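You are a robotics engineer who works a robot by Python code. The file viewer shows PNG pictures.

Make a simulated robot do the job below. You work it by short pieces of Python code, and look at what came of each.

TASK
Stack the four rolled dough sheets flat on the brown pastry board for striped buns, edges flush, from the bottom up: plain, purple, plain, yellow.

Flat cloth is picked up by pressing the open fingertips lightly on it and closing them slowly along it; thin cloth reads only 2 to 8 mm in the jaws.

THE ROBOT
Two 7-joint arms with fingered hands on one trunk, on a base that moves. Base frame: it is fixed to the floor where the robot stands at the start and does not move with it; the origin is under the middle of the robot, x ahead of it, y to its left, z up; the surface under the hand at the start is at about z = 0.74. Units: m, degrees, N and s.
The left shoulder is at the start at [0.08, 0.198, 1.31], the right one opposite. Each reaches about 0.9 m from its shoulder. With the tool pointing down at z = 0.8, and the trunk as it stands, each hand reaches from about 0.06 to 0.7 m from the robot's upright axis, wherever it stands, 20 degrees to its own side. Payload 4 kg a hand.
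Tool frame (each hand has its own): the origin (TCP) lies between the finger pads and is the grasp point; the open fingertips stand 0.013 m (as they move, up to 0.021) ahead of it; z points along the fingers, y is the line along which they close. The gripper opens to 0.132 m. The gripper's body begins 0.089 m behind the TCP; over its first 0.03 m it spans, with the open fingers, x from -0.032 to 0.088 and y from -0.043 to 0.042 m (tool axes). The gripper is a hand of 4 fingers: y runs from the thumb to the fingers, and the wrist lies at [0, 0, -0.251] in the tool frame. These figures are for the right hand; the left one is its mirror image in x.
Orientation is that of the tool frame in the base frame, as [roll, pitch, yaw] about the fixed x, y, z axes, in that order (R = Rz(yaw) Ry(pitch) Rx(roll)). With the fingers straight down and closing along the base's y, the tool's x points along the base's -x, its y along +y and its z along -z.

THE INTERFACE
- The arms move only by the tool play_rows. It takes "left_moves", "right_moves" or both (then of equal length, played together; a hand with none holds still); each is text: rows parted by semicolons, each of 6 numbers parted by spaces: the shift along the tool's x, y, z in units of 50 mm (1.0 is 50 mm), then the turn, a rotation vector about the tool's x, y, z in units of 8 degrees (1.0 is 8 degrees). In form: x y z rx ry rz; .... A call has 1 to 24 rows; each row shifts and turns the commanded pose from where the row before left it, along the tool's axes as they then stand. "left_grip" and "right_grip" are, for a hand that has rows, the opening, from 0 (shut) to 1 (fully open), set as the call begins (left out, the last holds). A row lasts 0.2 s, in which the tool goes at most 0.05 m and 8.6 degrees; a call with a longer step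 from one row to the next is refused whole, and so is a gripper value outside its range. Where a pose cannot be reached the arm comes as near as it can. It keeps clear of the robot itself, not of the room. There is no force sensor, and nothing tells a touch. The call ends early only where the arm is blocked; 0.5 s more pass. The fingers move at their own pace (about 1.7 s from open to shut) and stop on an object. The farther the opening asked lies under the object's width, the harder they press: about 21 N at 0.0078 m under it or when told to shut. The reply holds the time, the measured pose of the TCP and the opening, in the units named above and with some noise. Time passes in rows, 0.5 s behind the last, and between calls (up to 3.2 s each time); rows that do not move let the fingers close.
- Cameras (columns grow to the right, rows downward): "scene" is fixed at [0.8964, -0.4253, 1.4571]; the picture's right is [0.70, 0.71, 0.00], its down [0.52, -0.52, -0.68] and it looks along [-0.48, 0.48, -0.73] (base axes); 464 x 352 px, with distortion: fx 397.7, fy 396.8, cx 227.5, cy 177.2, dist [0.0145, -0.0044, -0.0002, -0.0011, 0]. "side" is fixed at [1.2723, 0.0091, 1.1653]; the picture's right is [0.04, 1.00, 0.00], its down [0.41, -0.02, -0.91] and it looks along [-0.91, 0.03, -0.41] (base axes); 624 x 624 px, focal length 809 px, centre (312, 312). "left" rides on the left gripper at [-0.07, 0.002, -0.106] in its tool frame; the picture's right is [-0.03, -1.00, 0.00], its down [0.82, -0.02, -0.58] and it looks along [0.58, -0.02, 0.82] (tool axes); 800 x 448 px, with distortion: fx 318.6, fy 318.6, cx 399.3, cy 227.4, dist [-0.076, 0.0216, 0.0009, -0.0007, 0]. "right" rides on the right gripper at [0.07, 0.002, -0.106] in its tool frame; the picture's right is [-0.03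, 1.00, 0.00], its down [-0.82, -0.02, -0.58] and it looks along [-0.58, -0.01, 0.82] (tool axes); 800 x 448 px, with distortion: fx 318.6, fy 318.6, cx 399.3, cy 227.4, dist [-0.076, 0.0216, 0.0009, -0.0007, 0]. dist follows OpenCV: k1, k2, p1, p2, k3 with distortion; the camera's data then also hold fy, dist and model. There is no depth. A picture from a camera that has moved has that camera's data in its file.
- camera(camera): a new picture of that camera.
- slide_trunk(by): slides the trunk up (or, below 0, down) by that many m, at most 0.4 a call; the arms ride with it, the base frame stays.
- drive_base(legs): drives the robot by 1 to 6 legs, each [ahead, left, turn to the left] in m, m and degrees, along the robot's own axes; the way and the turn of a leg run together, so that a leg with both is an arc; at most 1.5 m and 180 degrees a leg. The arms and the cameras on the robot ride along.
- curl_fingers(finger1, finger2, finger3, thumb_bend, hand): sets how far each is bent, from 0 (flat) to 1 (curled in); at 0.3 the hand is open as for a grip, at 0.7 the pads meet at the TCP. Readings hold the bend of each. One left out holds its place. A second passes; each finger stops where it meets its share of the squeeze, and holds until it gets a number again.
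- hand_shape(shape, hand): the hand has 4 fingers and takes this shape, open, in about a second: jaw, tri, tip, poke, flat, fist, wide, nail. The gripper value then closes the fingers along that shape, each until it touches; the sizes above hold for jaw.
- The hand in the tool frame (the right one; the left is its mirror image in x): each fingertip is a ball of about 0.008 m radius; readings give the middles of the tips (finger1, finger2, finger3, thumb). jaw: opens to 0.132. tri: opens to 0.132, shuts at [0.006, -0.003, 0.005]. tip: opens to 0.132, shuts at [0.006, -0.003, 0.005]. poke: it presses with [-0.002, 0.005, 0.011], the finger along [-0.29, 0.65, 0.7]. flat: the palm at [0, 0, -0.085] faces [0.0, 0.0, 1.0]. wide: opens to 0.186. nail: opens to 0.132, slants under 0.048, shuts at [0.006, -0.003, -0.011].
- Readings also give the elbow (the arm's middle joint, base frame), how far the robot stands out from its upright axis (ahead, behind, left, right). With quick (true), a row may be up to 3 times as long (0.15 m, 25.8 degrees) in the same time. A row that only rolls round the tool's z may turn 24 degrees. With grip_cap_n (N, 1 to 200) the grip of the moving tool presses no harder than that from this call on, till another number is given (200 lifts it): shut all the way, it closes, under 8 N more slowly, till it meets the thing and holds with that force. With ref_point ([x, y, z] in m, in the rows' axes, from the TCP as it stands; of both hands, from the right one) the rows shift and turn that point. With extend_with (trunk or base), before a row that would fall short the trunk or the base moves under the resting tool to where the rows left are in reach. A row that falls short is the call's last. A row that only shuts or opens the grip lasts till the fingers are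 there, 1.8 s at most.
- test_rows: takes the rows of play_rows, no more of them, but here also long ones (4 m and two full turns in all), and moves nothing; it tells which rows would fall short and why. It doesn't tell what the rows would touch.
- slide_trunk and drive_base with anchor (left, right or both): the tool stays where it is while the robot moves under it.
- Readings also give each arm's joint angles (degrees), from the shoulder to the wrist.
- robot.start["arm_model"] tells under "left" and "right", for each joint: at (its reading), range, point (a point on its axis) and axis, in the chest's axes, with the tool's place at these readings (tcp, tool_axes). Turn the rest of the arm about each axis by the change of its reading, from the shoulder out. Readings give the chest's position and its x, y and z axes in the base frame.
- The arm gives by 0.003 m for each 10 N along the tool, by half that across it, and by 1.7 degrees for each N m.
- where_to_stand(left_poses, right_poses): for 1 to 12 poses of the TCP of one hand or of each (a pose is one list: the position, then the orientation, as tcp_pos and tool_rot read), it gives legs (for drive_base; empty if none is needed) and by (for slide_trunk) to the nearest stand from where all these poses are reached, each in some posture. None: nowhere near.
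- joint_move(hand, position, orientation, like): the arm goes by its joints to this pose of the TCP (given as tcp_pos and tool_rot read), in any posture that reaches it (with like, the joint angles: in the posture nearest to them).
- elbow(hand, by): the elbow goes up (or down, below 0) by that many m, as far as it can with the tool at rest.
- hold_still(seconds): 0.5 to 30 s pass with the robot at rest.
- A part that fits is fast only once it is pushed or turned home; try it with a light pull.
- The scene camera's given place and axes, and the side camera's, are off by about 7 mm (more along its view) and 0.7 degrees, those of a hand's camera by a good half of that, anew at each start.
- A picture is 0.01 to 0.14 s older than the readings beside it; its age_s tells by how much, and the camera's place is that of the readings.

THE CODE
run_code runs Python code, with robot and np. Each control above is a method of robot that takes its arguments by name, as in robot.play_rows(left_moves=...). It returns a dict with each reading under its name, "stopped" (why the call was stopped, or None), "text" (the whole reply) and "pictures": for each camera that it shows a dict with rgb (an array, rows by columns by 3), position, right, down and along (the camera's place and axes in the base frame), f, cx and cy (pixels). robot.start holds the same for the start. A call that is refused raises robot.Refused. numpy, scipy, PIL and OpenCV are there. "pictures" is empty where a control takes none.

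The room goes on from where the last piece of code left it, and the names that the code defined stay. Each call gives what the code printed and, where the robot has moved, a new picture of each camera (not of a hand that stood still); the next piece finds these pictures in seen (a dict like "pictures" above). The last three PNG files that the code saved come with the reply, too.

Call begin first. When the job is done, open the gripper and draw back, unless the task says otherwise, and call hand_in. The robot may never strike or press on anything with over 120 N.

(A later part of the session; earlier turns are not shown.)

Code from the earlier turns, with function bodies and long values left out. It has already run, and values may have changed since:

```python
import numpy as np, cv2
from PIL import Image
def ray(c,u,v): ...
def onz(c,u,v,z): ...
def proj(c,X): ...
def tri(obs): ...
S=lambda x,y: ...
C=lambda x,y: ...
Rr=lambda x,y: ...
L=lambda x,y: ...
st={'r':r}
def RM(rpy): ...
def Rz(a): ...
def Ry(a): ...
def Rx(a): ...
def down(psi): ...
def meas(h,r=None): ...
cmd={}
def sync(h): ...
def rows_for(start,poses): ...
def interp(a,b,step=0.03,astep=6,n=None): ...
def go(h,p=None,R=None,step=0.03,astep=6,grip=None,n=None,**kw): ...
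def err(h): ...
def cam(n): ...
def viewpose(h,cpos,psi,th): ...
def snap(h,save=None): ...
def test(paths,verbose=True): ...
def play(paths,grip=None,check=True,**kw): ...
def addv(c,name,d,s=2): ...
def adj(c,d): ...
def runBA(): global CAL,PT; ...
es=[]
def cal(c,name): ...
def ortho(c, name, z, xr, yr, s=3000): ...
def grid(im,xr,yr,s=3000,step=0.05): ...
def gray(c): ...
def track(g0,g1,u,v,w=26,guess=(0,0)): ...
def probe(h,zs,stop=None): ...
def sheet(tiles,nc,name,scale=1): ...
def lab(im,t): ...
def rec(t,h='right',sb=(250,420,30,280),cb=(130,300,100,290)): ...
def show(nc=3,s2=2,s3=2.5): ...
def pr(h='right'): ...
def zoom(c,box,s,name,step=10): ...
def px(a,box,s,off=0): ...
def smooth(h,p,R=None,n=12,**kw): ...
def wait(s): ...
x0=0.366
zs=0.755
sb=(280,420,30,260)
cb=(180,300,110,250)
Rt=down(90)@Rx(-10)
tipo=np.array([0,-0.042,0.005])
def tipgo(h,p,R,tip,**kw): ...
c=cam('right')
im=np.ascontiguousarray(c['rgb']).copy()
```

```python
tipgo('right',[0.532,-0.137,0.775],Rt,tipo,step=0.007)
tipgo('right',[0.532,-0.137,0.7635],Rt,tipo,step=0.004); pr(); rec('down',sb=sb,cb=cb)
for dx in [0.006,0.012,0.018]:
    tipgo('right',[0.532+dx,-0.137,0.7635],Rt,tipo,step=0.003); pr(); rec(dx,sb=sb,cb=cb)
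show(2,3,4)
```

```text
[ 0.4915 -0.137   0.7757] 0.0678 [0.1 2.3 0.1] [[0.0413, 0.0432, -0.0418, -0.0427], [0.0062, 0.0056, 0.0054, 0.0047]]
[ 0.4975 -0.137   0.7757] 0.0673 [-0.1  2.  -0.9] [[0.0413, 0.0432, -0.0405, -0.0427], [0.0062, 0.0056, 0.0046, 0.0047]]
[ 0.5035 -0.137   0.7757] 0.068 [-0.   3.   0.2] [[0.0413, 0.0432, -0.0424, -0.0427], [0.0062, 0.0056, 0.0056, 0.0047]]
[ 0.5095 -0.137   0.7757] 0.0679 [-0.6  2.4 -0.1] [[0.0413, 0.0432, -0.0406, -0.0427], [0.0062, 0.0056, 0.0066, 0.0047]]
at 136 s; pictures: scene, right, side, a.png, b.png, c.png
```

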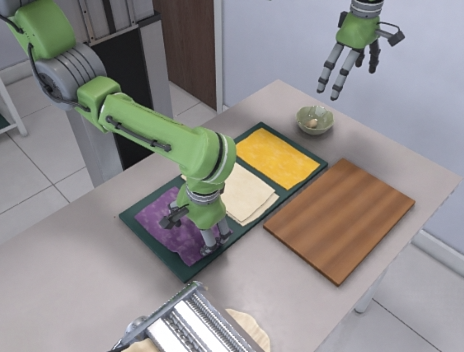

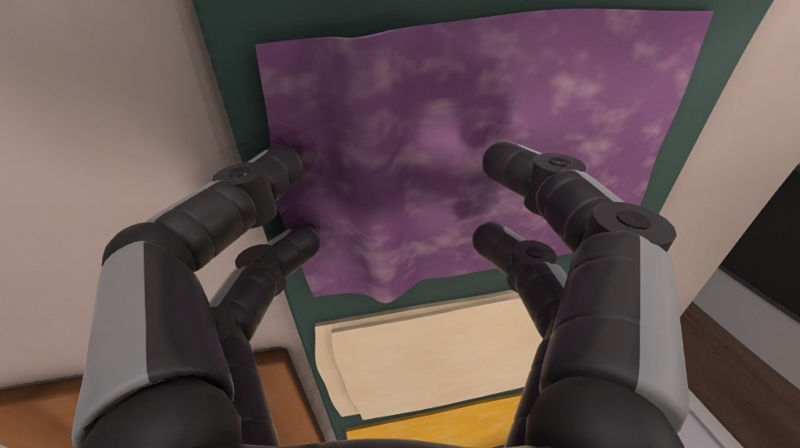

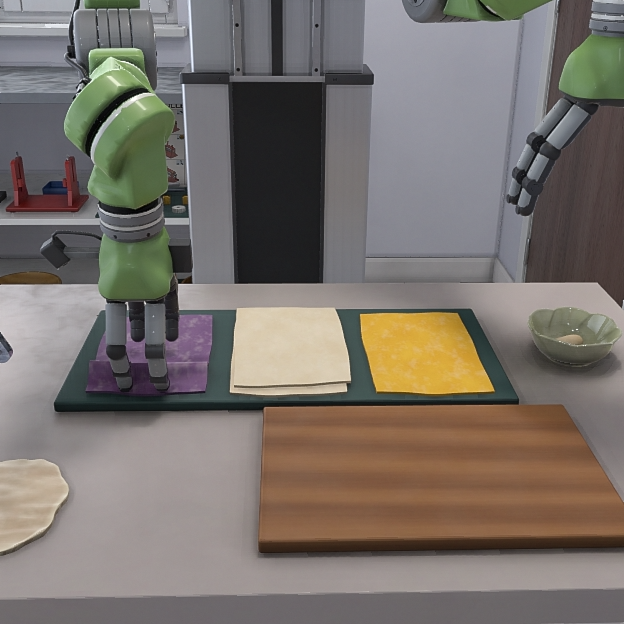

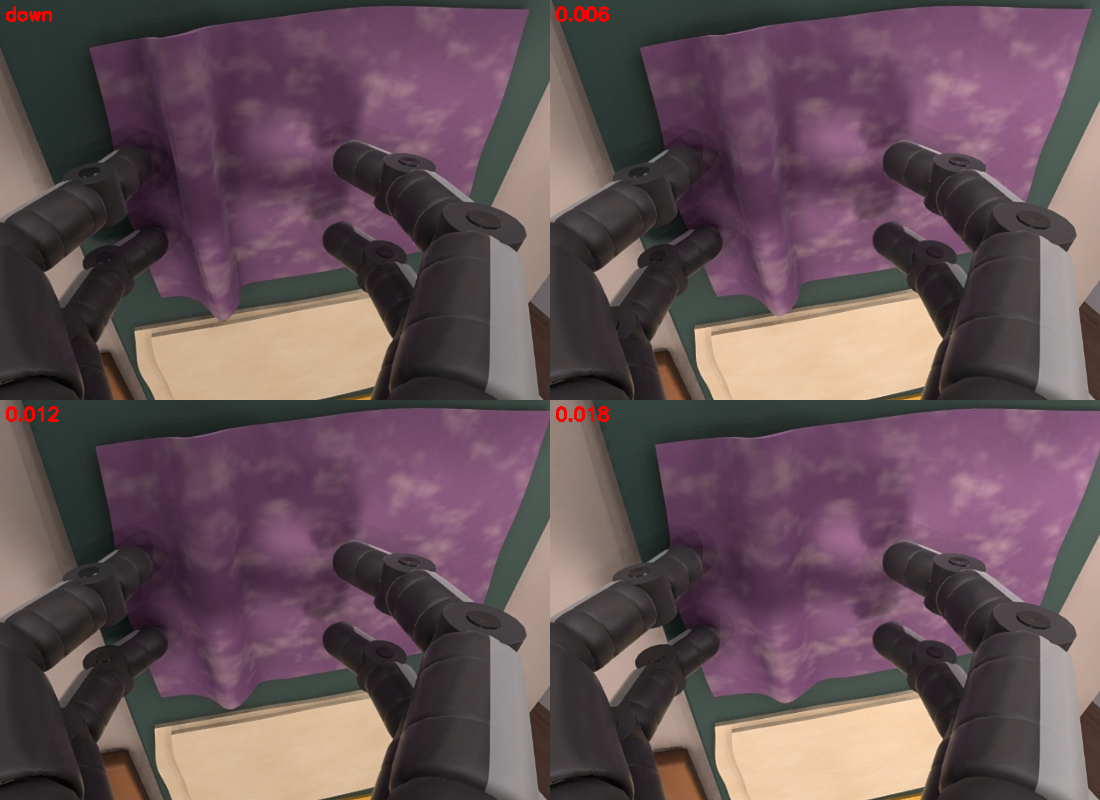

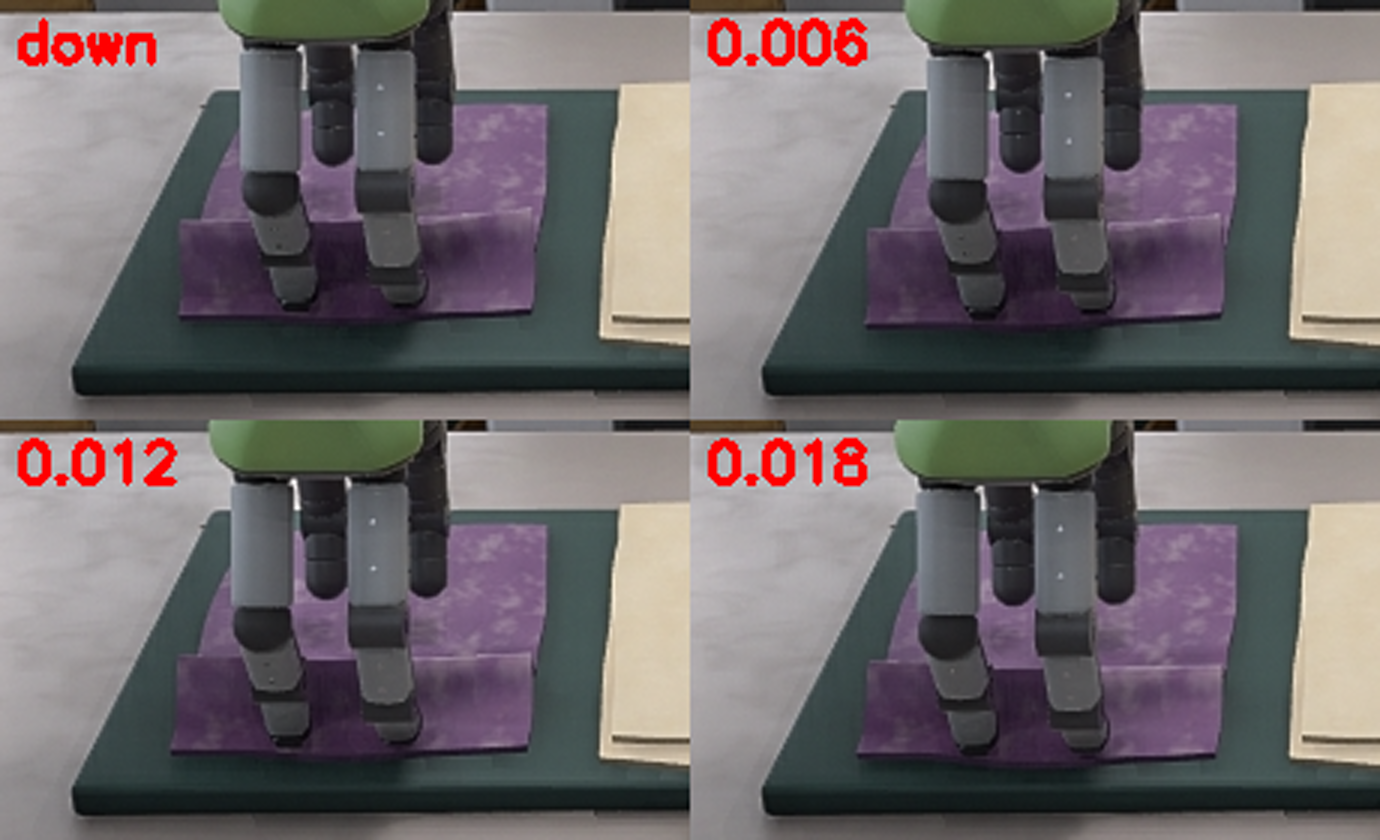

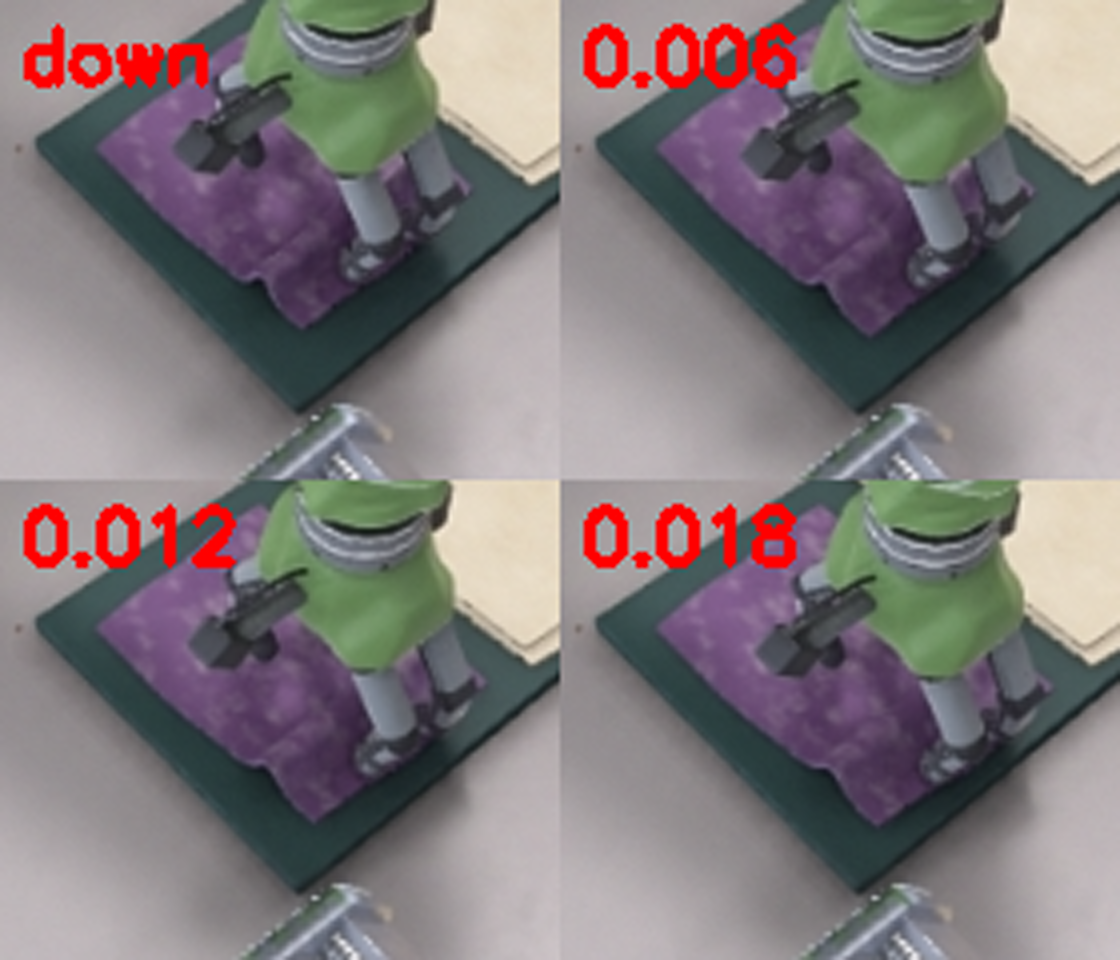

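```python
tipgo('right',[0.550,-0.137,0.7622],Rt,tipo,step=0.003)
for dx in [0.021,0.024,0.027]:
    tipgo('right',[0.532+dx,-0.137,0.7622],Rt,tipo,step=0.0015); pr(); rec(dx,sb=sb,cb=cb)
tipgo('right',[0.559,-0.137,0.80],Rt,tipo,step=0.008); wait(1); rec('up',sb=sb,cb=cb)
show(2,3,4)
```

```text
[ 0.5125 -0.137   0.7744] 0.0677 [-0.5  2.5  0.2] [[0.0413, 0.0432, -0.0416, -0.0427], [0.0062, 0.0056, 0.0046, 0.0047]]
[ 0.5155 -0.137   0.7744] 0.0683 [-0.7  2.7  1.2] [[0.0413, 0.0432, -0.0427, -0.042], [0.0062, 0.0056, 0.0064, 0.0055]]
[ 0.5185 -0.137   0.7744] 0.0692 [-0.7  3.1  1.5] [[0.0413, 0.0432, -0.0424, -0.0434], [0.0062, 0.0056, 0.005, 0.0041]]
at 141 s; pictures: scene, right, side, a.png, b.png, c.png
```

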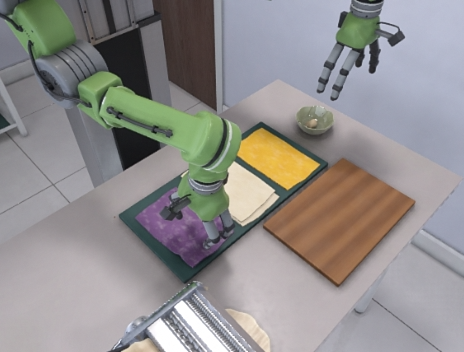

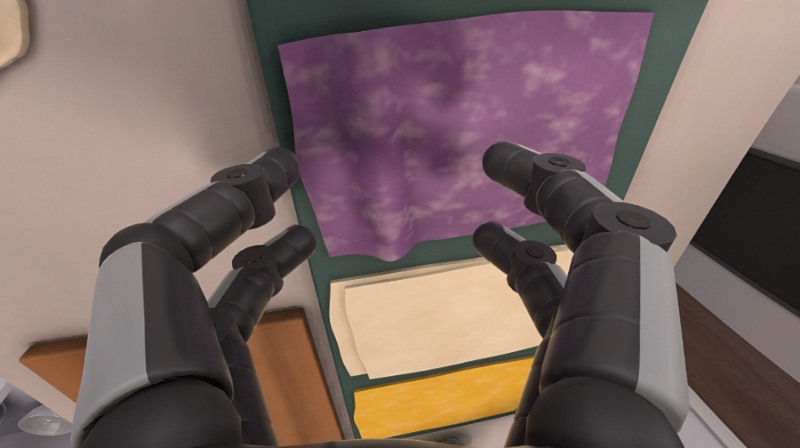

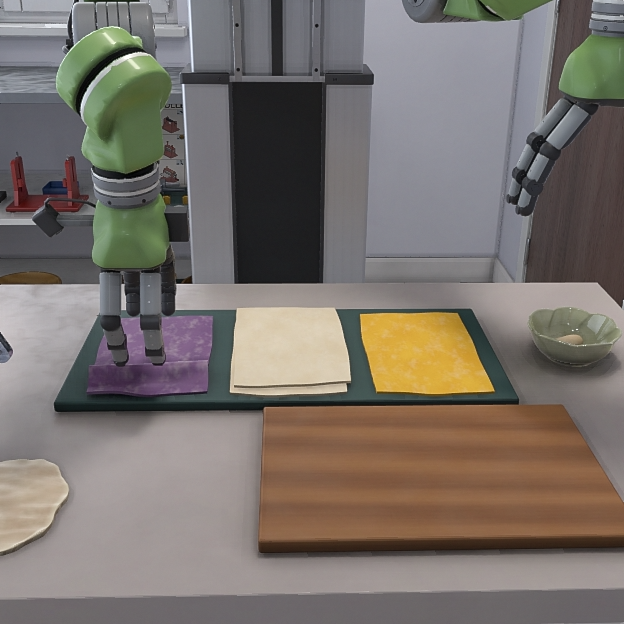

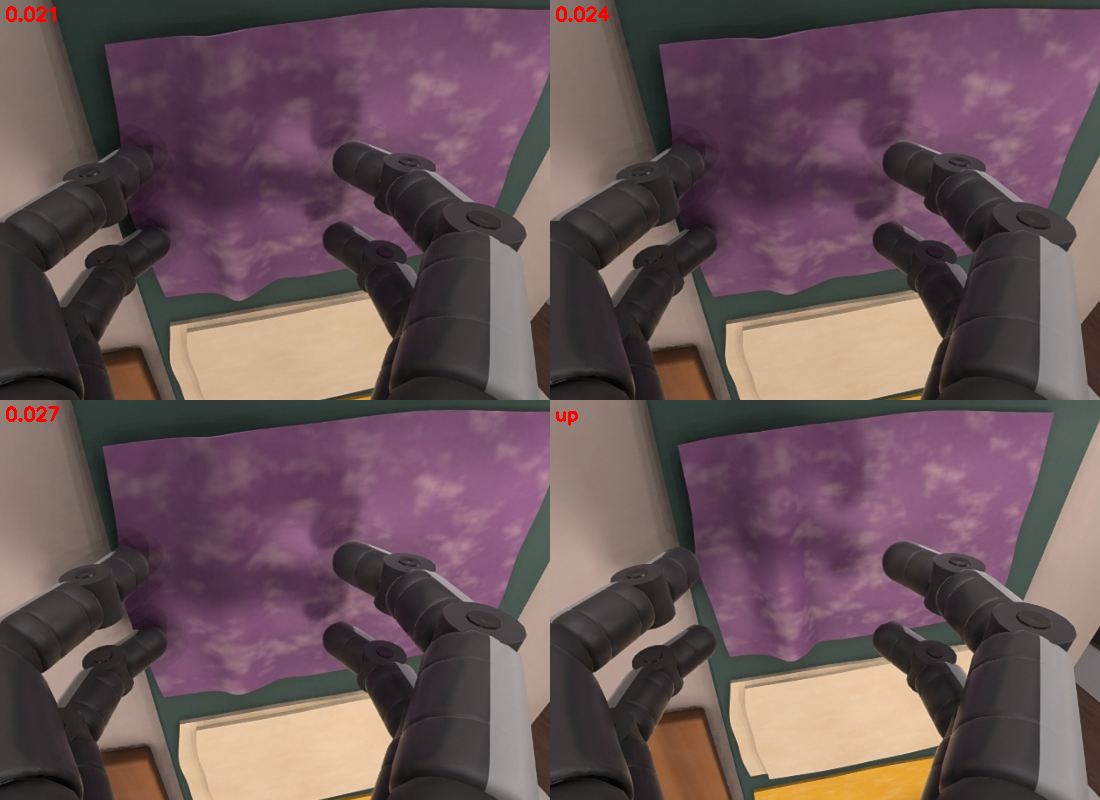

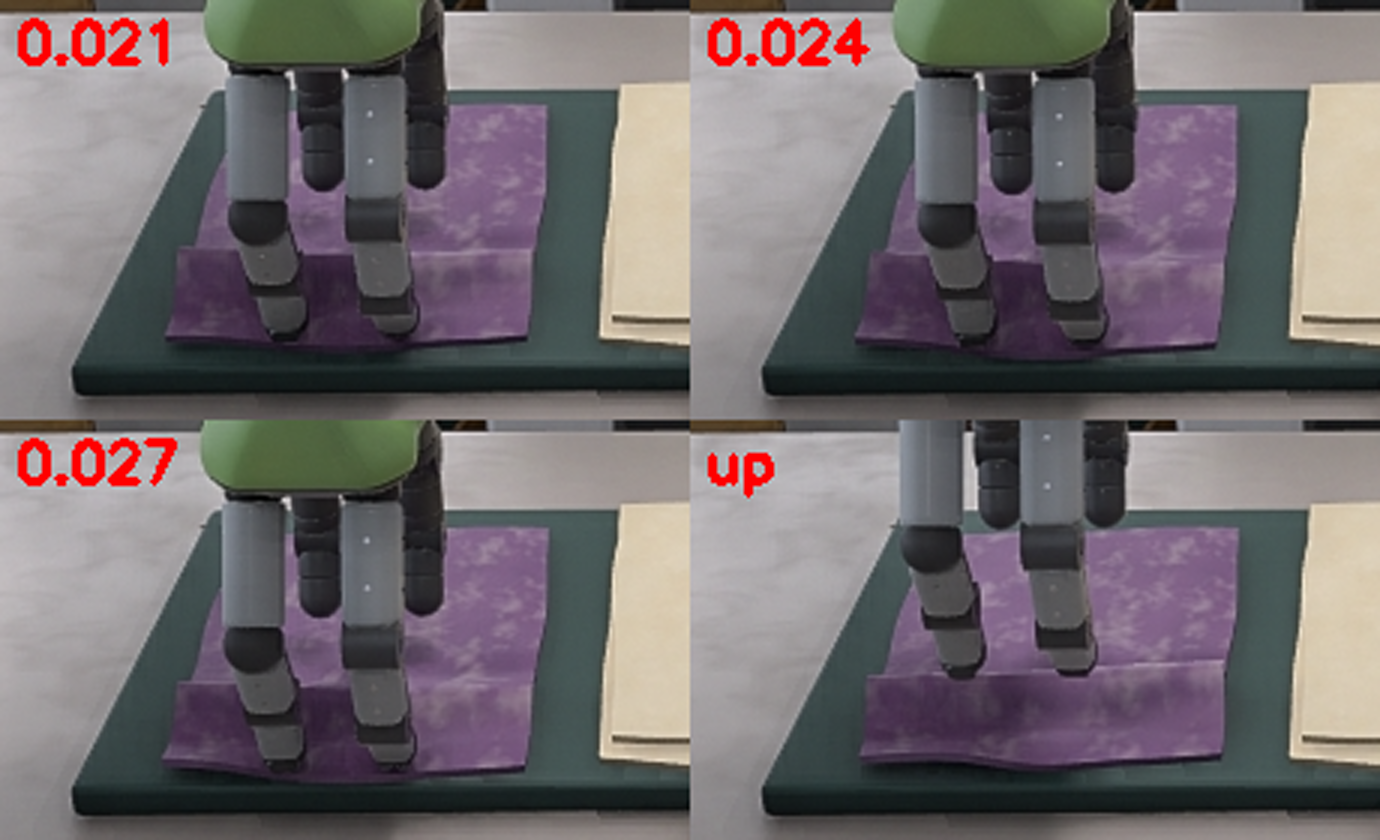

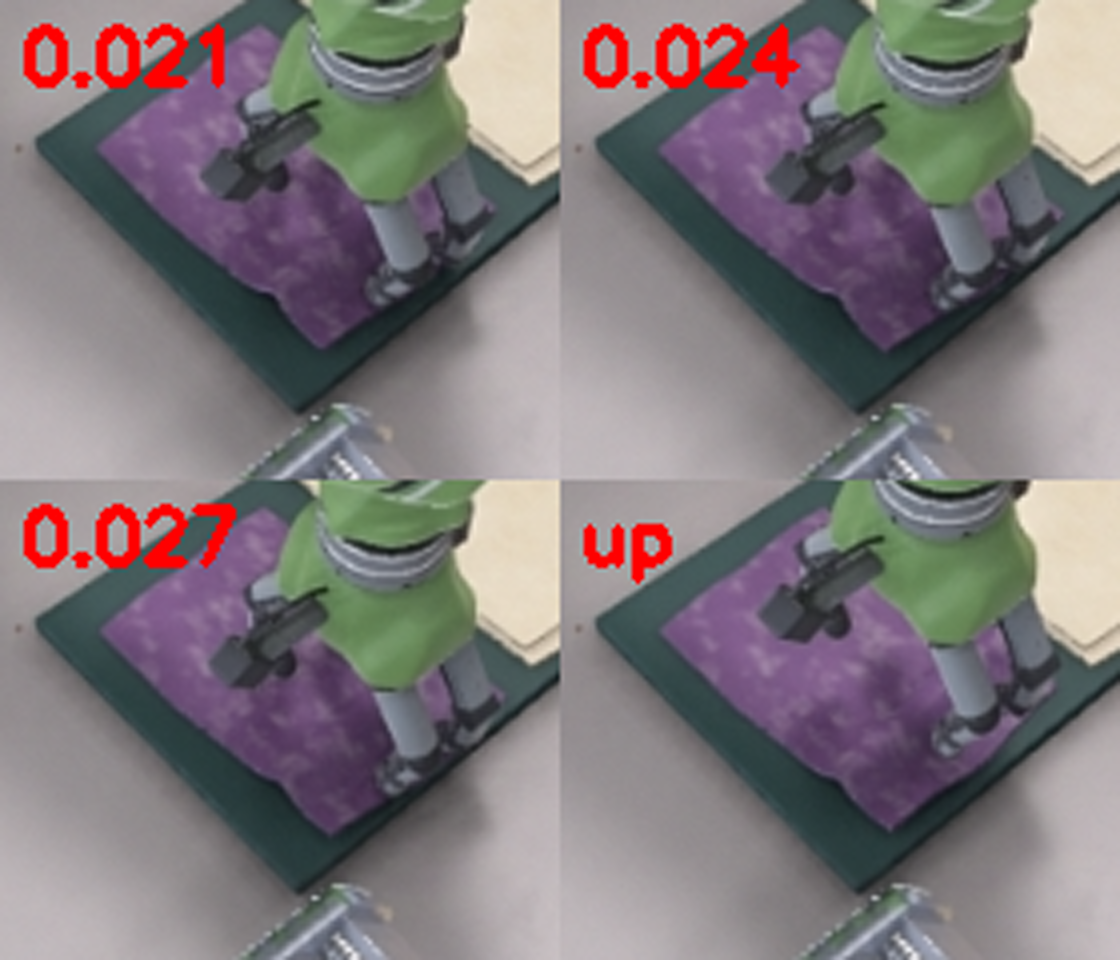

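```python
go('right',[0.50,-0.21,0.83],down(90),step=0.015)
rec('0',sb=sb,cb=cb); wait(30); rec('30',sb=sb,cb=cb)
show(2,3,4)
```

```text
at 173 s; pictures: scene, right, side, a.png, b.png, c.png
```

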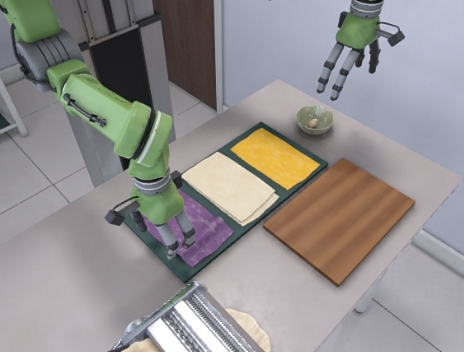

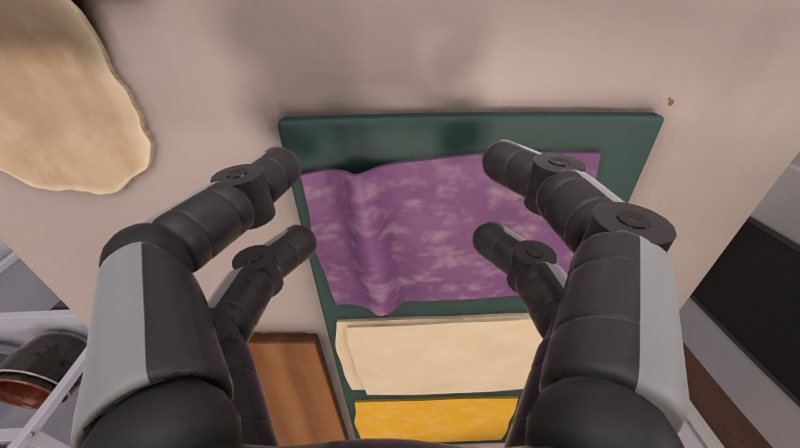

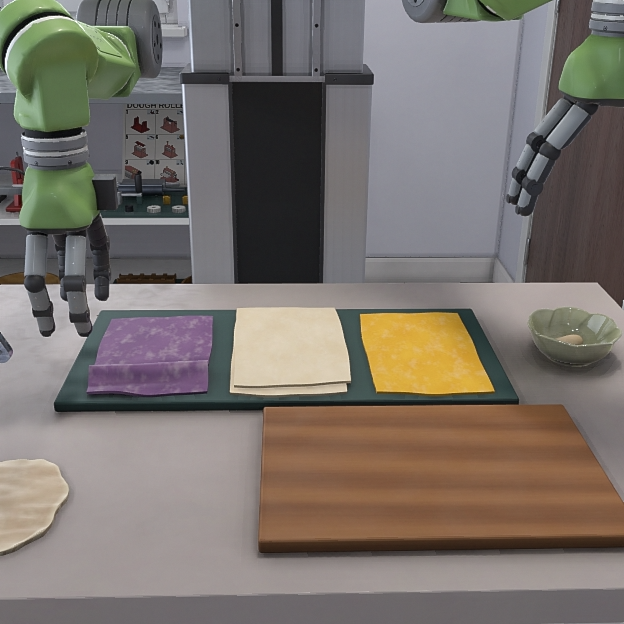

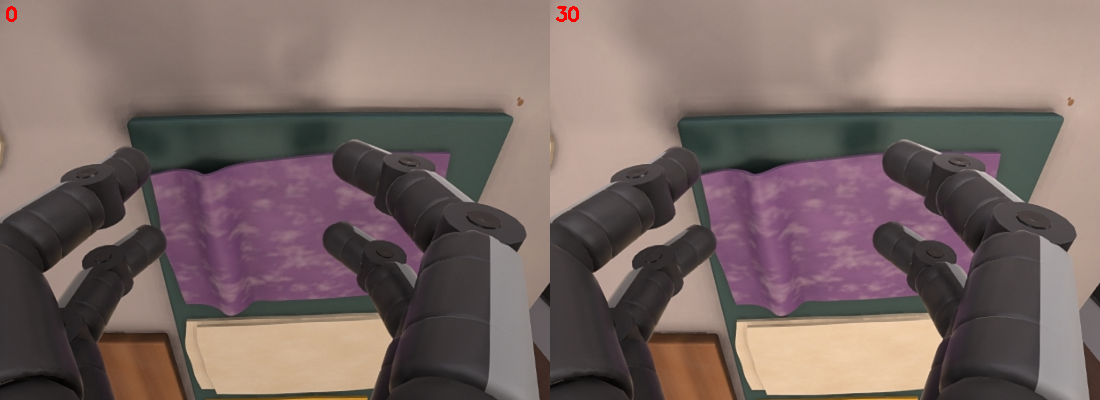

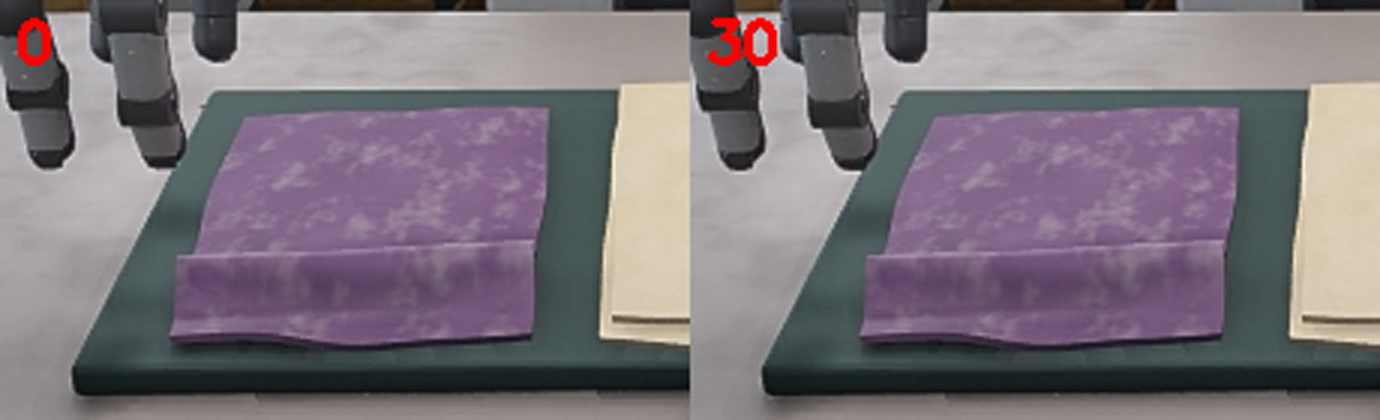

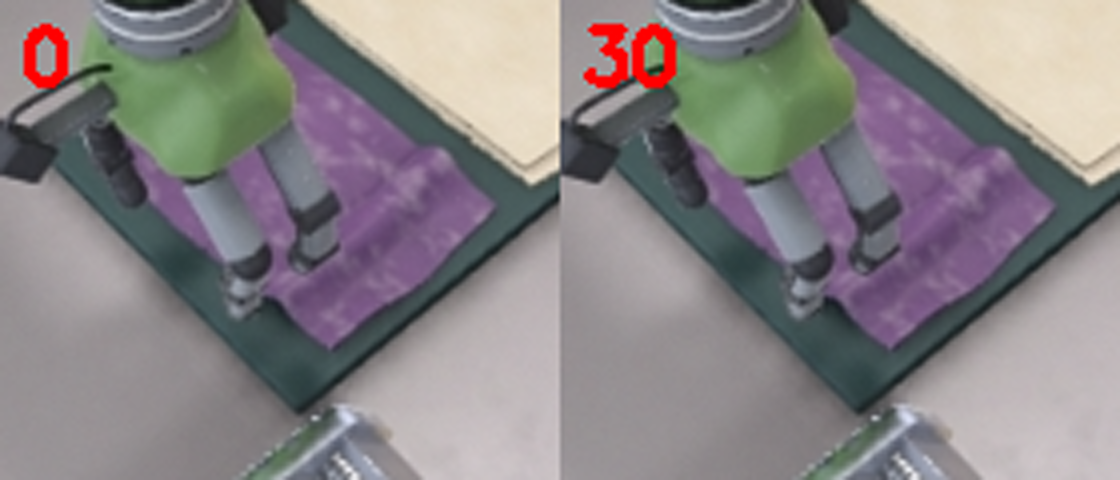

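```python
sd=cam('side');sc=cam('scene');hc=cam('right')
print(tri([(cal(sd,'side'),88,365),(cal(sc,'scene'),178.3,252.3),(cal(hc,'right'),352,174)]))
print(tri([(cal(sd,'side'),208,359.7),(cal(sc,'scene'),220.3,216.7),(cal(hc,'right'),383,316)]))
go('right',[0.515,-0.135,0.80],down(90),grip=0.05,n=6)
rec('before',sb=sb,cb=cb)
go('right',[0.515,-0.135,0.778],step=0.008)
go('right',[0.515,-0.135,0.7665],step=0.004); pr(); wait(1); rec('press',sb=sb,cb=cb)
go('right',[0.515,-0.135,0.80],step=0.008); rec('after',sb=sb,cb=cb)
show(3,2.4,3.5)
```

```text
(array([ 0.52217393, -0.19617324,  0.77460157]), [1.3, 2.3, 1.4])
(array([ 0.51304359, -0.07254331,  0.77329793]), [0.2, 0.4, 0.4])
[ 0.515  -0.135   0.7665] 0.0072 [-0.1  1.4  1.1] [[0.0106, 0.0106, -0.011, -0.0116], [0.0048, 0.0049, 0.0045, 0.005]]
at 179 s; pictures: scene, right, side, a.png, b.png, c.png
```

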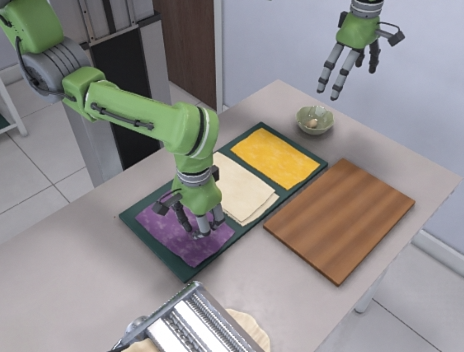

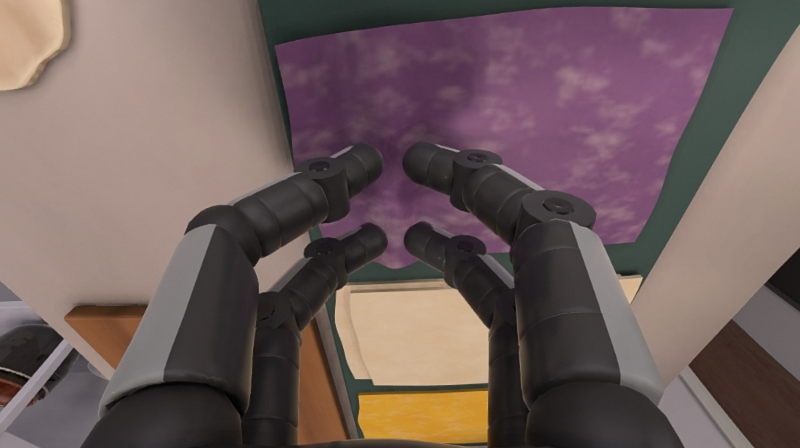

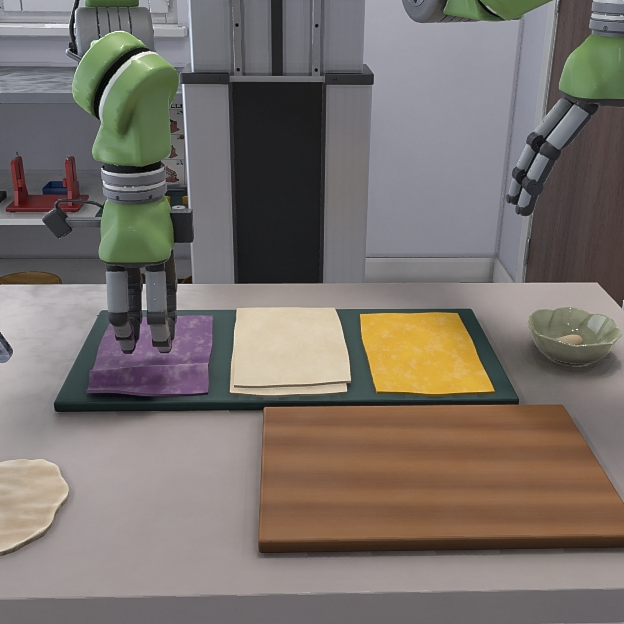

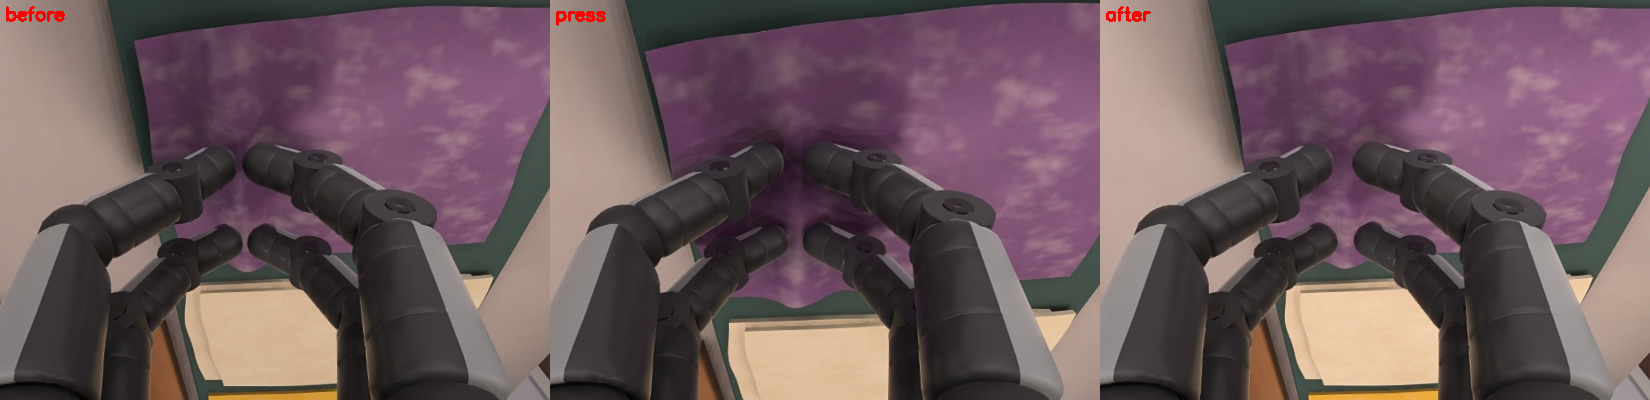

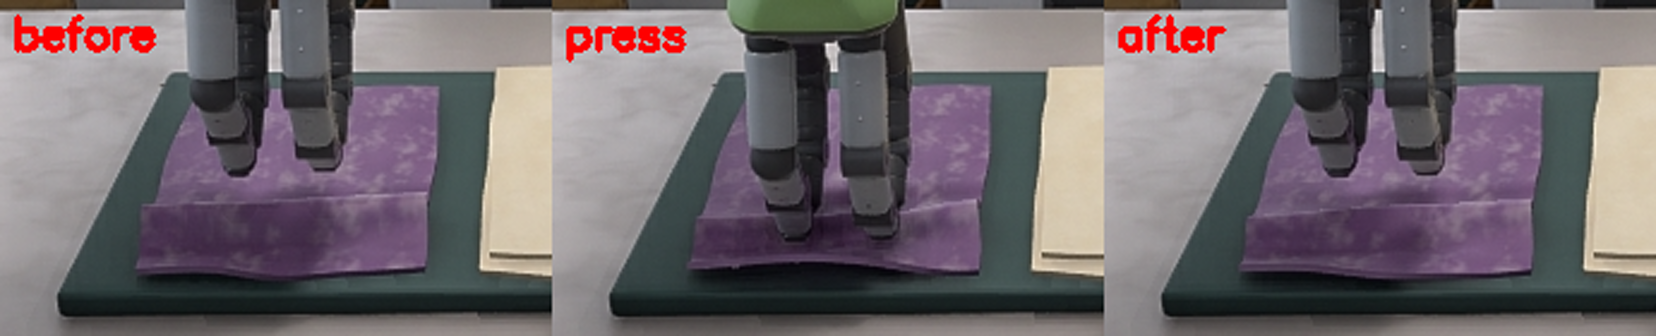

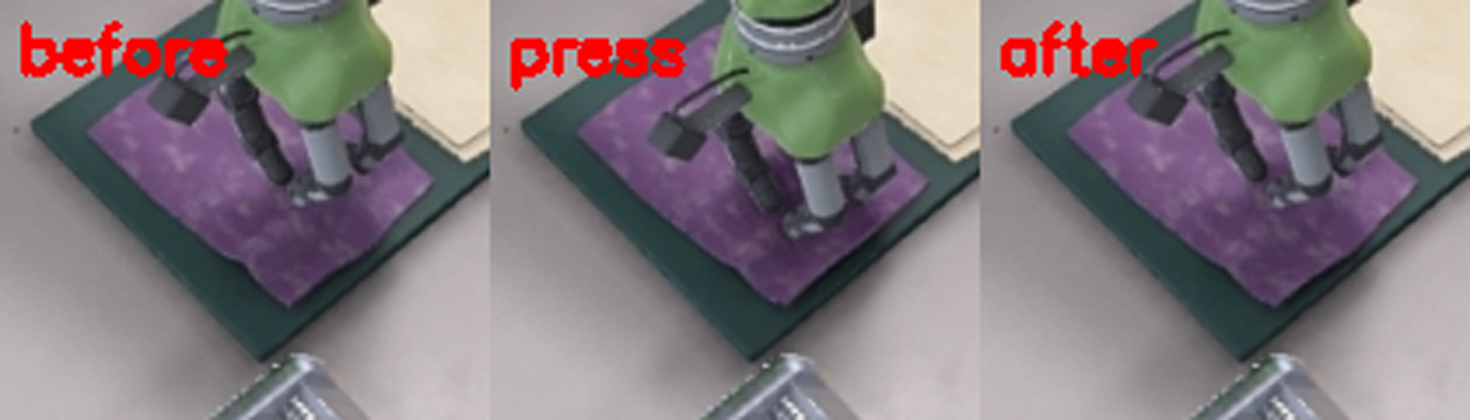

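```python
def pat(h,x,y,z,psi,hold=0.5,zup=0.785):
    go(h,[x,y,zup],down(psi),step=0.02)
    play({h:interp(cmd[h],([x,y,z+0.006],down(psi)),0.006)+interp((np.array([x,y,z+0.006]),down(psi)),([x,y,z],down(psi)),0.003)},check=False)
    if hold: wait(hold)
    e=err(h)[0]
    go(h,[x,y,zup],step=0.008,check=False); return e
def hviews(h,c0,psi,th=12,base=0.04,n=3):
    out=[]
    for i in range(n):
        o=Rz(psi)@np.array([(i-(n-1)/2)*base,0,0])
        p,R=viewpose(h,np.array(c0)+o,psi,th); go(h,p,R,grip=1); wait(0.5); out.append(cam(h))
    return out
def hmap(vs,names,xr,yr,z0,zs,s=2000,win=17):
    best=None
    def nrm(im):
        g=im.astype(np.float32); g=g[...,1]+0.5*g[...,2]; g=cv2.GaussianBlur(g,(0,0),1.2)
        return g-cv2.GaussianBlur(g,(0,0),7)
    C=[]
    for z in zs:
        I=[nrm(ortho(v,n,z0+z,xr,yr,s)) for v,n in zip(vs,names)]; c=0
        for a in range(len(I)):
            for b in range(a+1,len(I)):
                G=lambda q:cv2.GaussianBlur(q,(0,0),win/3)
                c=c+G(I[a]*I[b])/np.sqrt((G(I[a]**2)+.3)*(G(I[b]**2)+.3))
        C.append(c/(len(I)*(len(I)-1)/2))
    C=np.array(C); return np.array(zs)[C.argmax(0)],C.max(0)
def hshow(H,Q,im,xr,yr,s,name,lo=-0.004,hi=0.016):
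    col=cv2.applyColorMap(np.clip((H-lo)/(hi-lo)*255,0,255).astype(np.uint8),cv2.COLORMAP_JET)[...,::-1].copy()
    col[Q<0.55]=0
    Image.fromarray(np.hstack([grid(im,xr,yr,s),grid(col,xr,yr,s)])).save(name)
go('right',grip=0,n=2,grip_cap_n=4)
for y in [-0.135,-0.165,-0.105,-0.150,-0.120]:
    print(pat('right',0.520-(y+0.135)*0.07,y,0.766,94,hold=1))
go('right',[0.52,-0.135,0.83],down(90))
vs=hviews('right',[0.465,-0.15,0.99],90,th=20)
xr,yr=(0.35,0.59),(-0.22,-0.05)
H,Q=hmap(vs,['right']*3,xr,yr,0.7587,np.arange(-0.008,0.02,0.001),3000,25)
hshow(H,Q,ortho(vs[1],'right',0.7587,xr,yr,3000),xr,yr,3000,'a.png')
for y in [-0.185,-0.16,-0.135,-0.11,-0.085]:
    print(y,[int(round(H[int((xr[1]-x)*3000),int((yr[1]-y)*3000)]*1000)) for x in np.arange(0.38,0.57,0.01)])
zoom(cam('side'),(50,300,240,415),6,'b.png')
```

```text
[0.8 2.3 1.2]
[-0.2  1.9  2.3]
[-0.1  2.1  2.2]
[-1.3  1.5  2.2]
[-0.9  2.1  0.8]
-0.185 [0, 0, 1, -1, -8, 0, 0, 0, 1, 1, 1, 1, 2, 3, 4, 4, 2, 3, 8]
-0.16 [2, 1, 2, 2, 2, 2, 2, 1, 1, 2, 2, 2, 2, 4, 5, 4, 2, 4, 4]
-0.135 [3, 1, 1, 2, 2, 2, 2, 2, 2, 2, 2, 2, 2, 4, 5, 4, 3, 4, 7]
-0.11 [2, 1, 1, 1, 1, 1, 1, 1, 2, 2, 2, 2, 3, 5, 5, 3, 2, 3, 3]
-0.085 [2, 1, 2, 1, 1, 1, 1, 1, 1, 2, 2, 0, 3, 5, 6, 3, 2, 2, 0]
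at 206 s; pictures: scene, right, side, a.png, b.png
```

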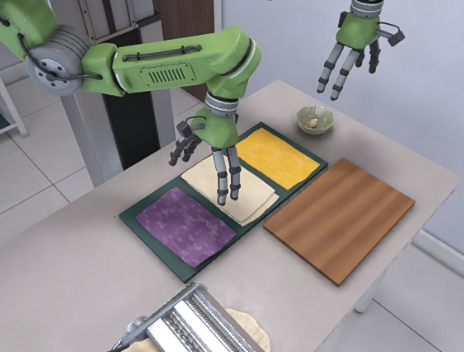

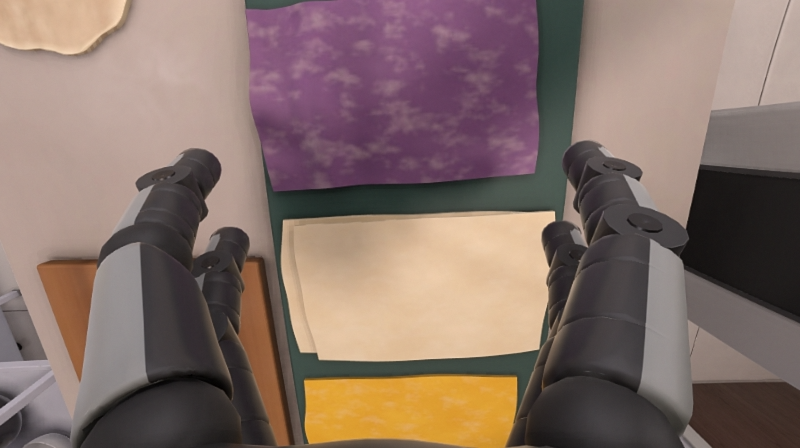

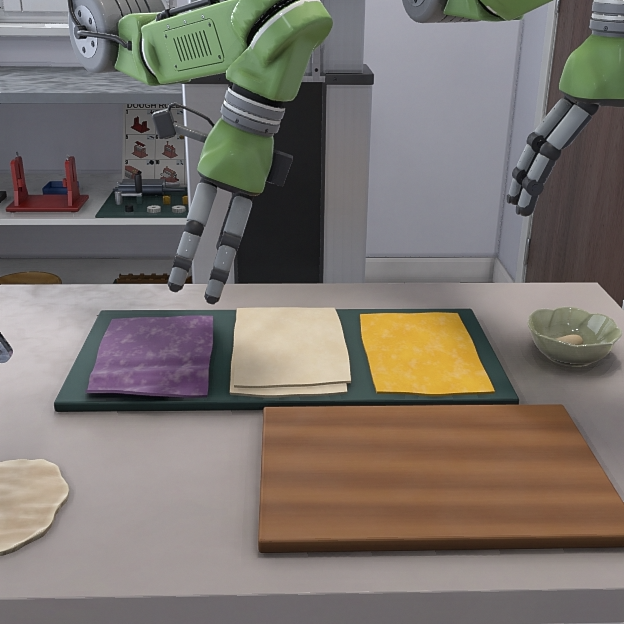

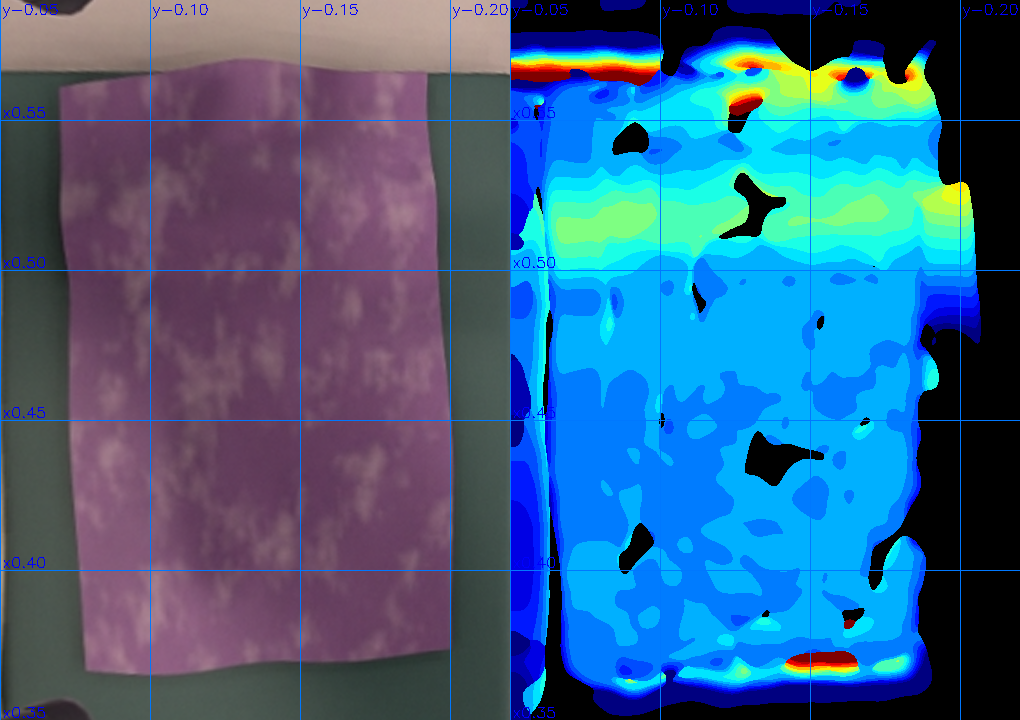

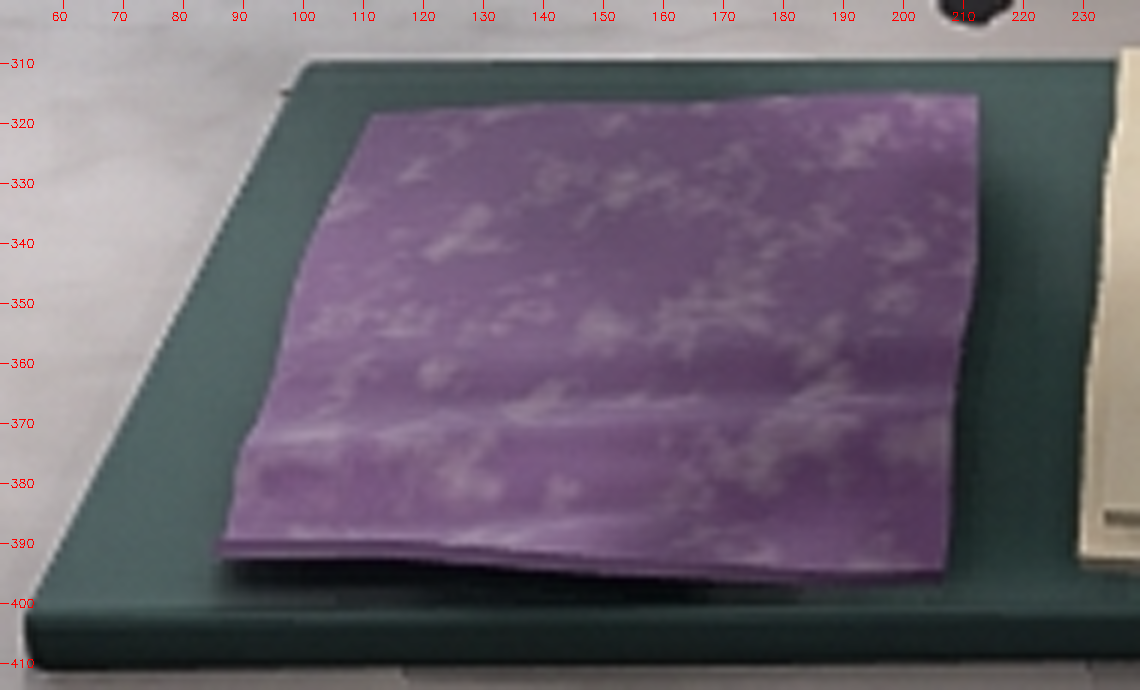

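```python
p,R=viewpose('right',[0.40,-0.29,0.93],90,-15); print(p)
go('right',p,R); print(st['r']['right_joint angles'])
es=[]
for i in range(2):
    wait(0.5); es.append(meas('left')[0]); print(err('left'))
go('left',[0.52,0.22,0.93],down(90),astep=8)
go('left',[0.48,0.14,0.90],down(180),astep=8)
go('left',[0.395,0.012,0.84],down(271.7),astep=8,grip=0.58)
print(err('left'),st['r']['left_joint angles'])
```

```text
[ 0.402      -0.19495037  0.8457292 ]
["right hand would fall short: row 6 (row 6: the arm would meet the robot's body; short by 0.02 m and 5.0 degrees; no clear posture reaches the last pose from here; it does with the base 0.0 m ahead and 0.1 to the left; it does with the tool turned by [-11.0, -10.0, -3.0] degrees about the base axes; with extend_with the robot looks for a place from which the rows are in reach)"]
Traceback (most recent call last):
  File "code33", line 3, in <module>
    go('right',p,R); print(st['r']['right_joint angles'])
    ~~^^^^^^^^^^^^^
  File "code4", line 45, in go
    return play({h:interp(cmd[h],(p,R),step,astep,n)},{h:grip} if grip is not None else None,**kw)
  File "code7", line 14, in play
    if not ok: raise RuntimeError('would fall short')
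               ^^^^^^^^^^^^^^^^^^^^^^^^^^^^^^^^^^^^^^
RuntimeError: would fall short
at 206 s; pictures: scene, side
```

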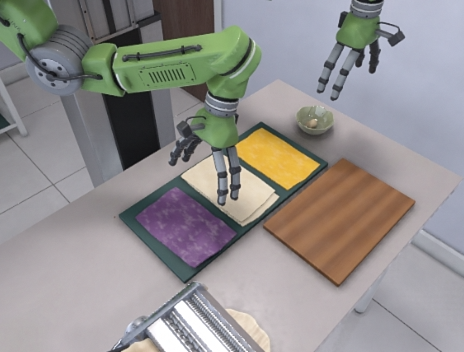

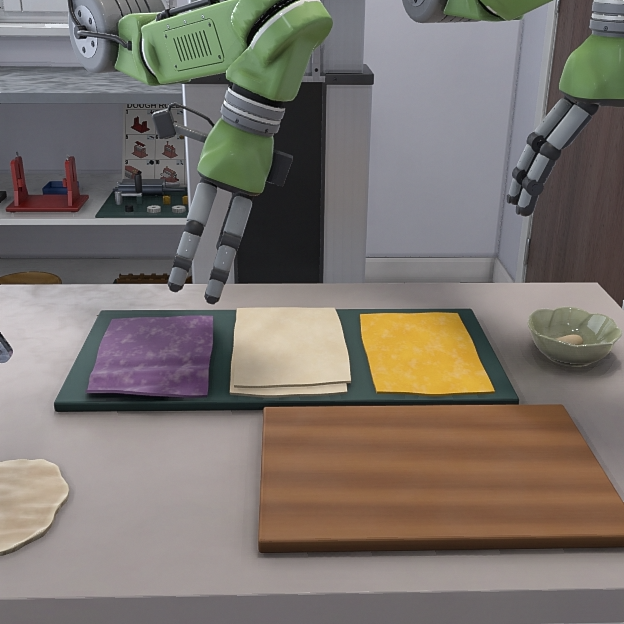

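```python
p,R=viewpose('right',[0.45,-0.26,0.91],100,-12); print(p)
go('right',p,R); print(st['r']['right_joint angles'])
es=[]
for i in range(2):
    wait(0.5); es.append(meas('left')[0]); print(err('left'))
go('left',[0.52,0.22,0.93],down(90),astep=8); print(err('left'))
go('left',[0.48,0.14,0.90],down(180),astep=8); print(err('left'))
go('left',[0.395,0.012,0.84],down(271.7),astep=8,grip=0.58)
print(err('left'),st['r']['left_joint angles'])
```

```text
[ 0.4362529  -0.17051877  0.82087017]
[6.3, -40.1, 35.0, 101.5, 149.3, 123.4, -57.4]
(array([-0.7, -0.7,  0.1]), array([ 0.1, -0. , -0. ]))
(array([-0.7, -0.7,  0.1]), array([ 0.1, -0. , -0. ]))
(array([-2.7, -1.7, -1. ]), array([-0. ,  0.2,  0.2]))
(array([-1.2, -2.4, -0.3]), array([0.2, 0.2, 0.3]))
['left hand would fall short: row 12 (row 12: joint 7 at its end (1 is at the shoulder); short by 0.005 m and 3.0 degrees; another posture of the arm reaches the last pose; with extend_with the robot looks for a place from which the rows are in reach)']
Traceback (most recent call last):
  File "code34", line 9, in <module>
    go('left',[0.395,0.012,0.84],down(271.7),astep=8,grip=0.58)
    ~~^^^^^^^^^^^^^^^^^^^^^^^^^^^^^^^^^^^^^^^^^^^^^^^^^^^^^^^^^
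  File "code4", line 45, in go
    return play({h:interp(cmd[h],(p,R),step,astep,n)},{h:grip} if grip is not None else None,**kw)
  File "code7", line 14, in play
    if not ok: raise RuntimeError('would fall short')
               ^^^^^^^^^^^^^^^^^^^^^^^^^^^^^^^^^^^^^^
RuntimeError: would fall short
at 215 s; pictures: scene, right, left, side
```

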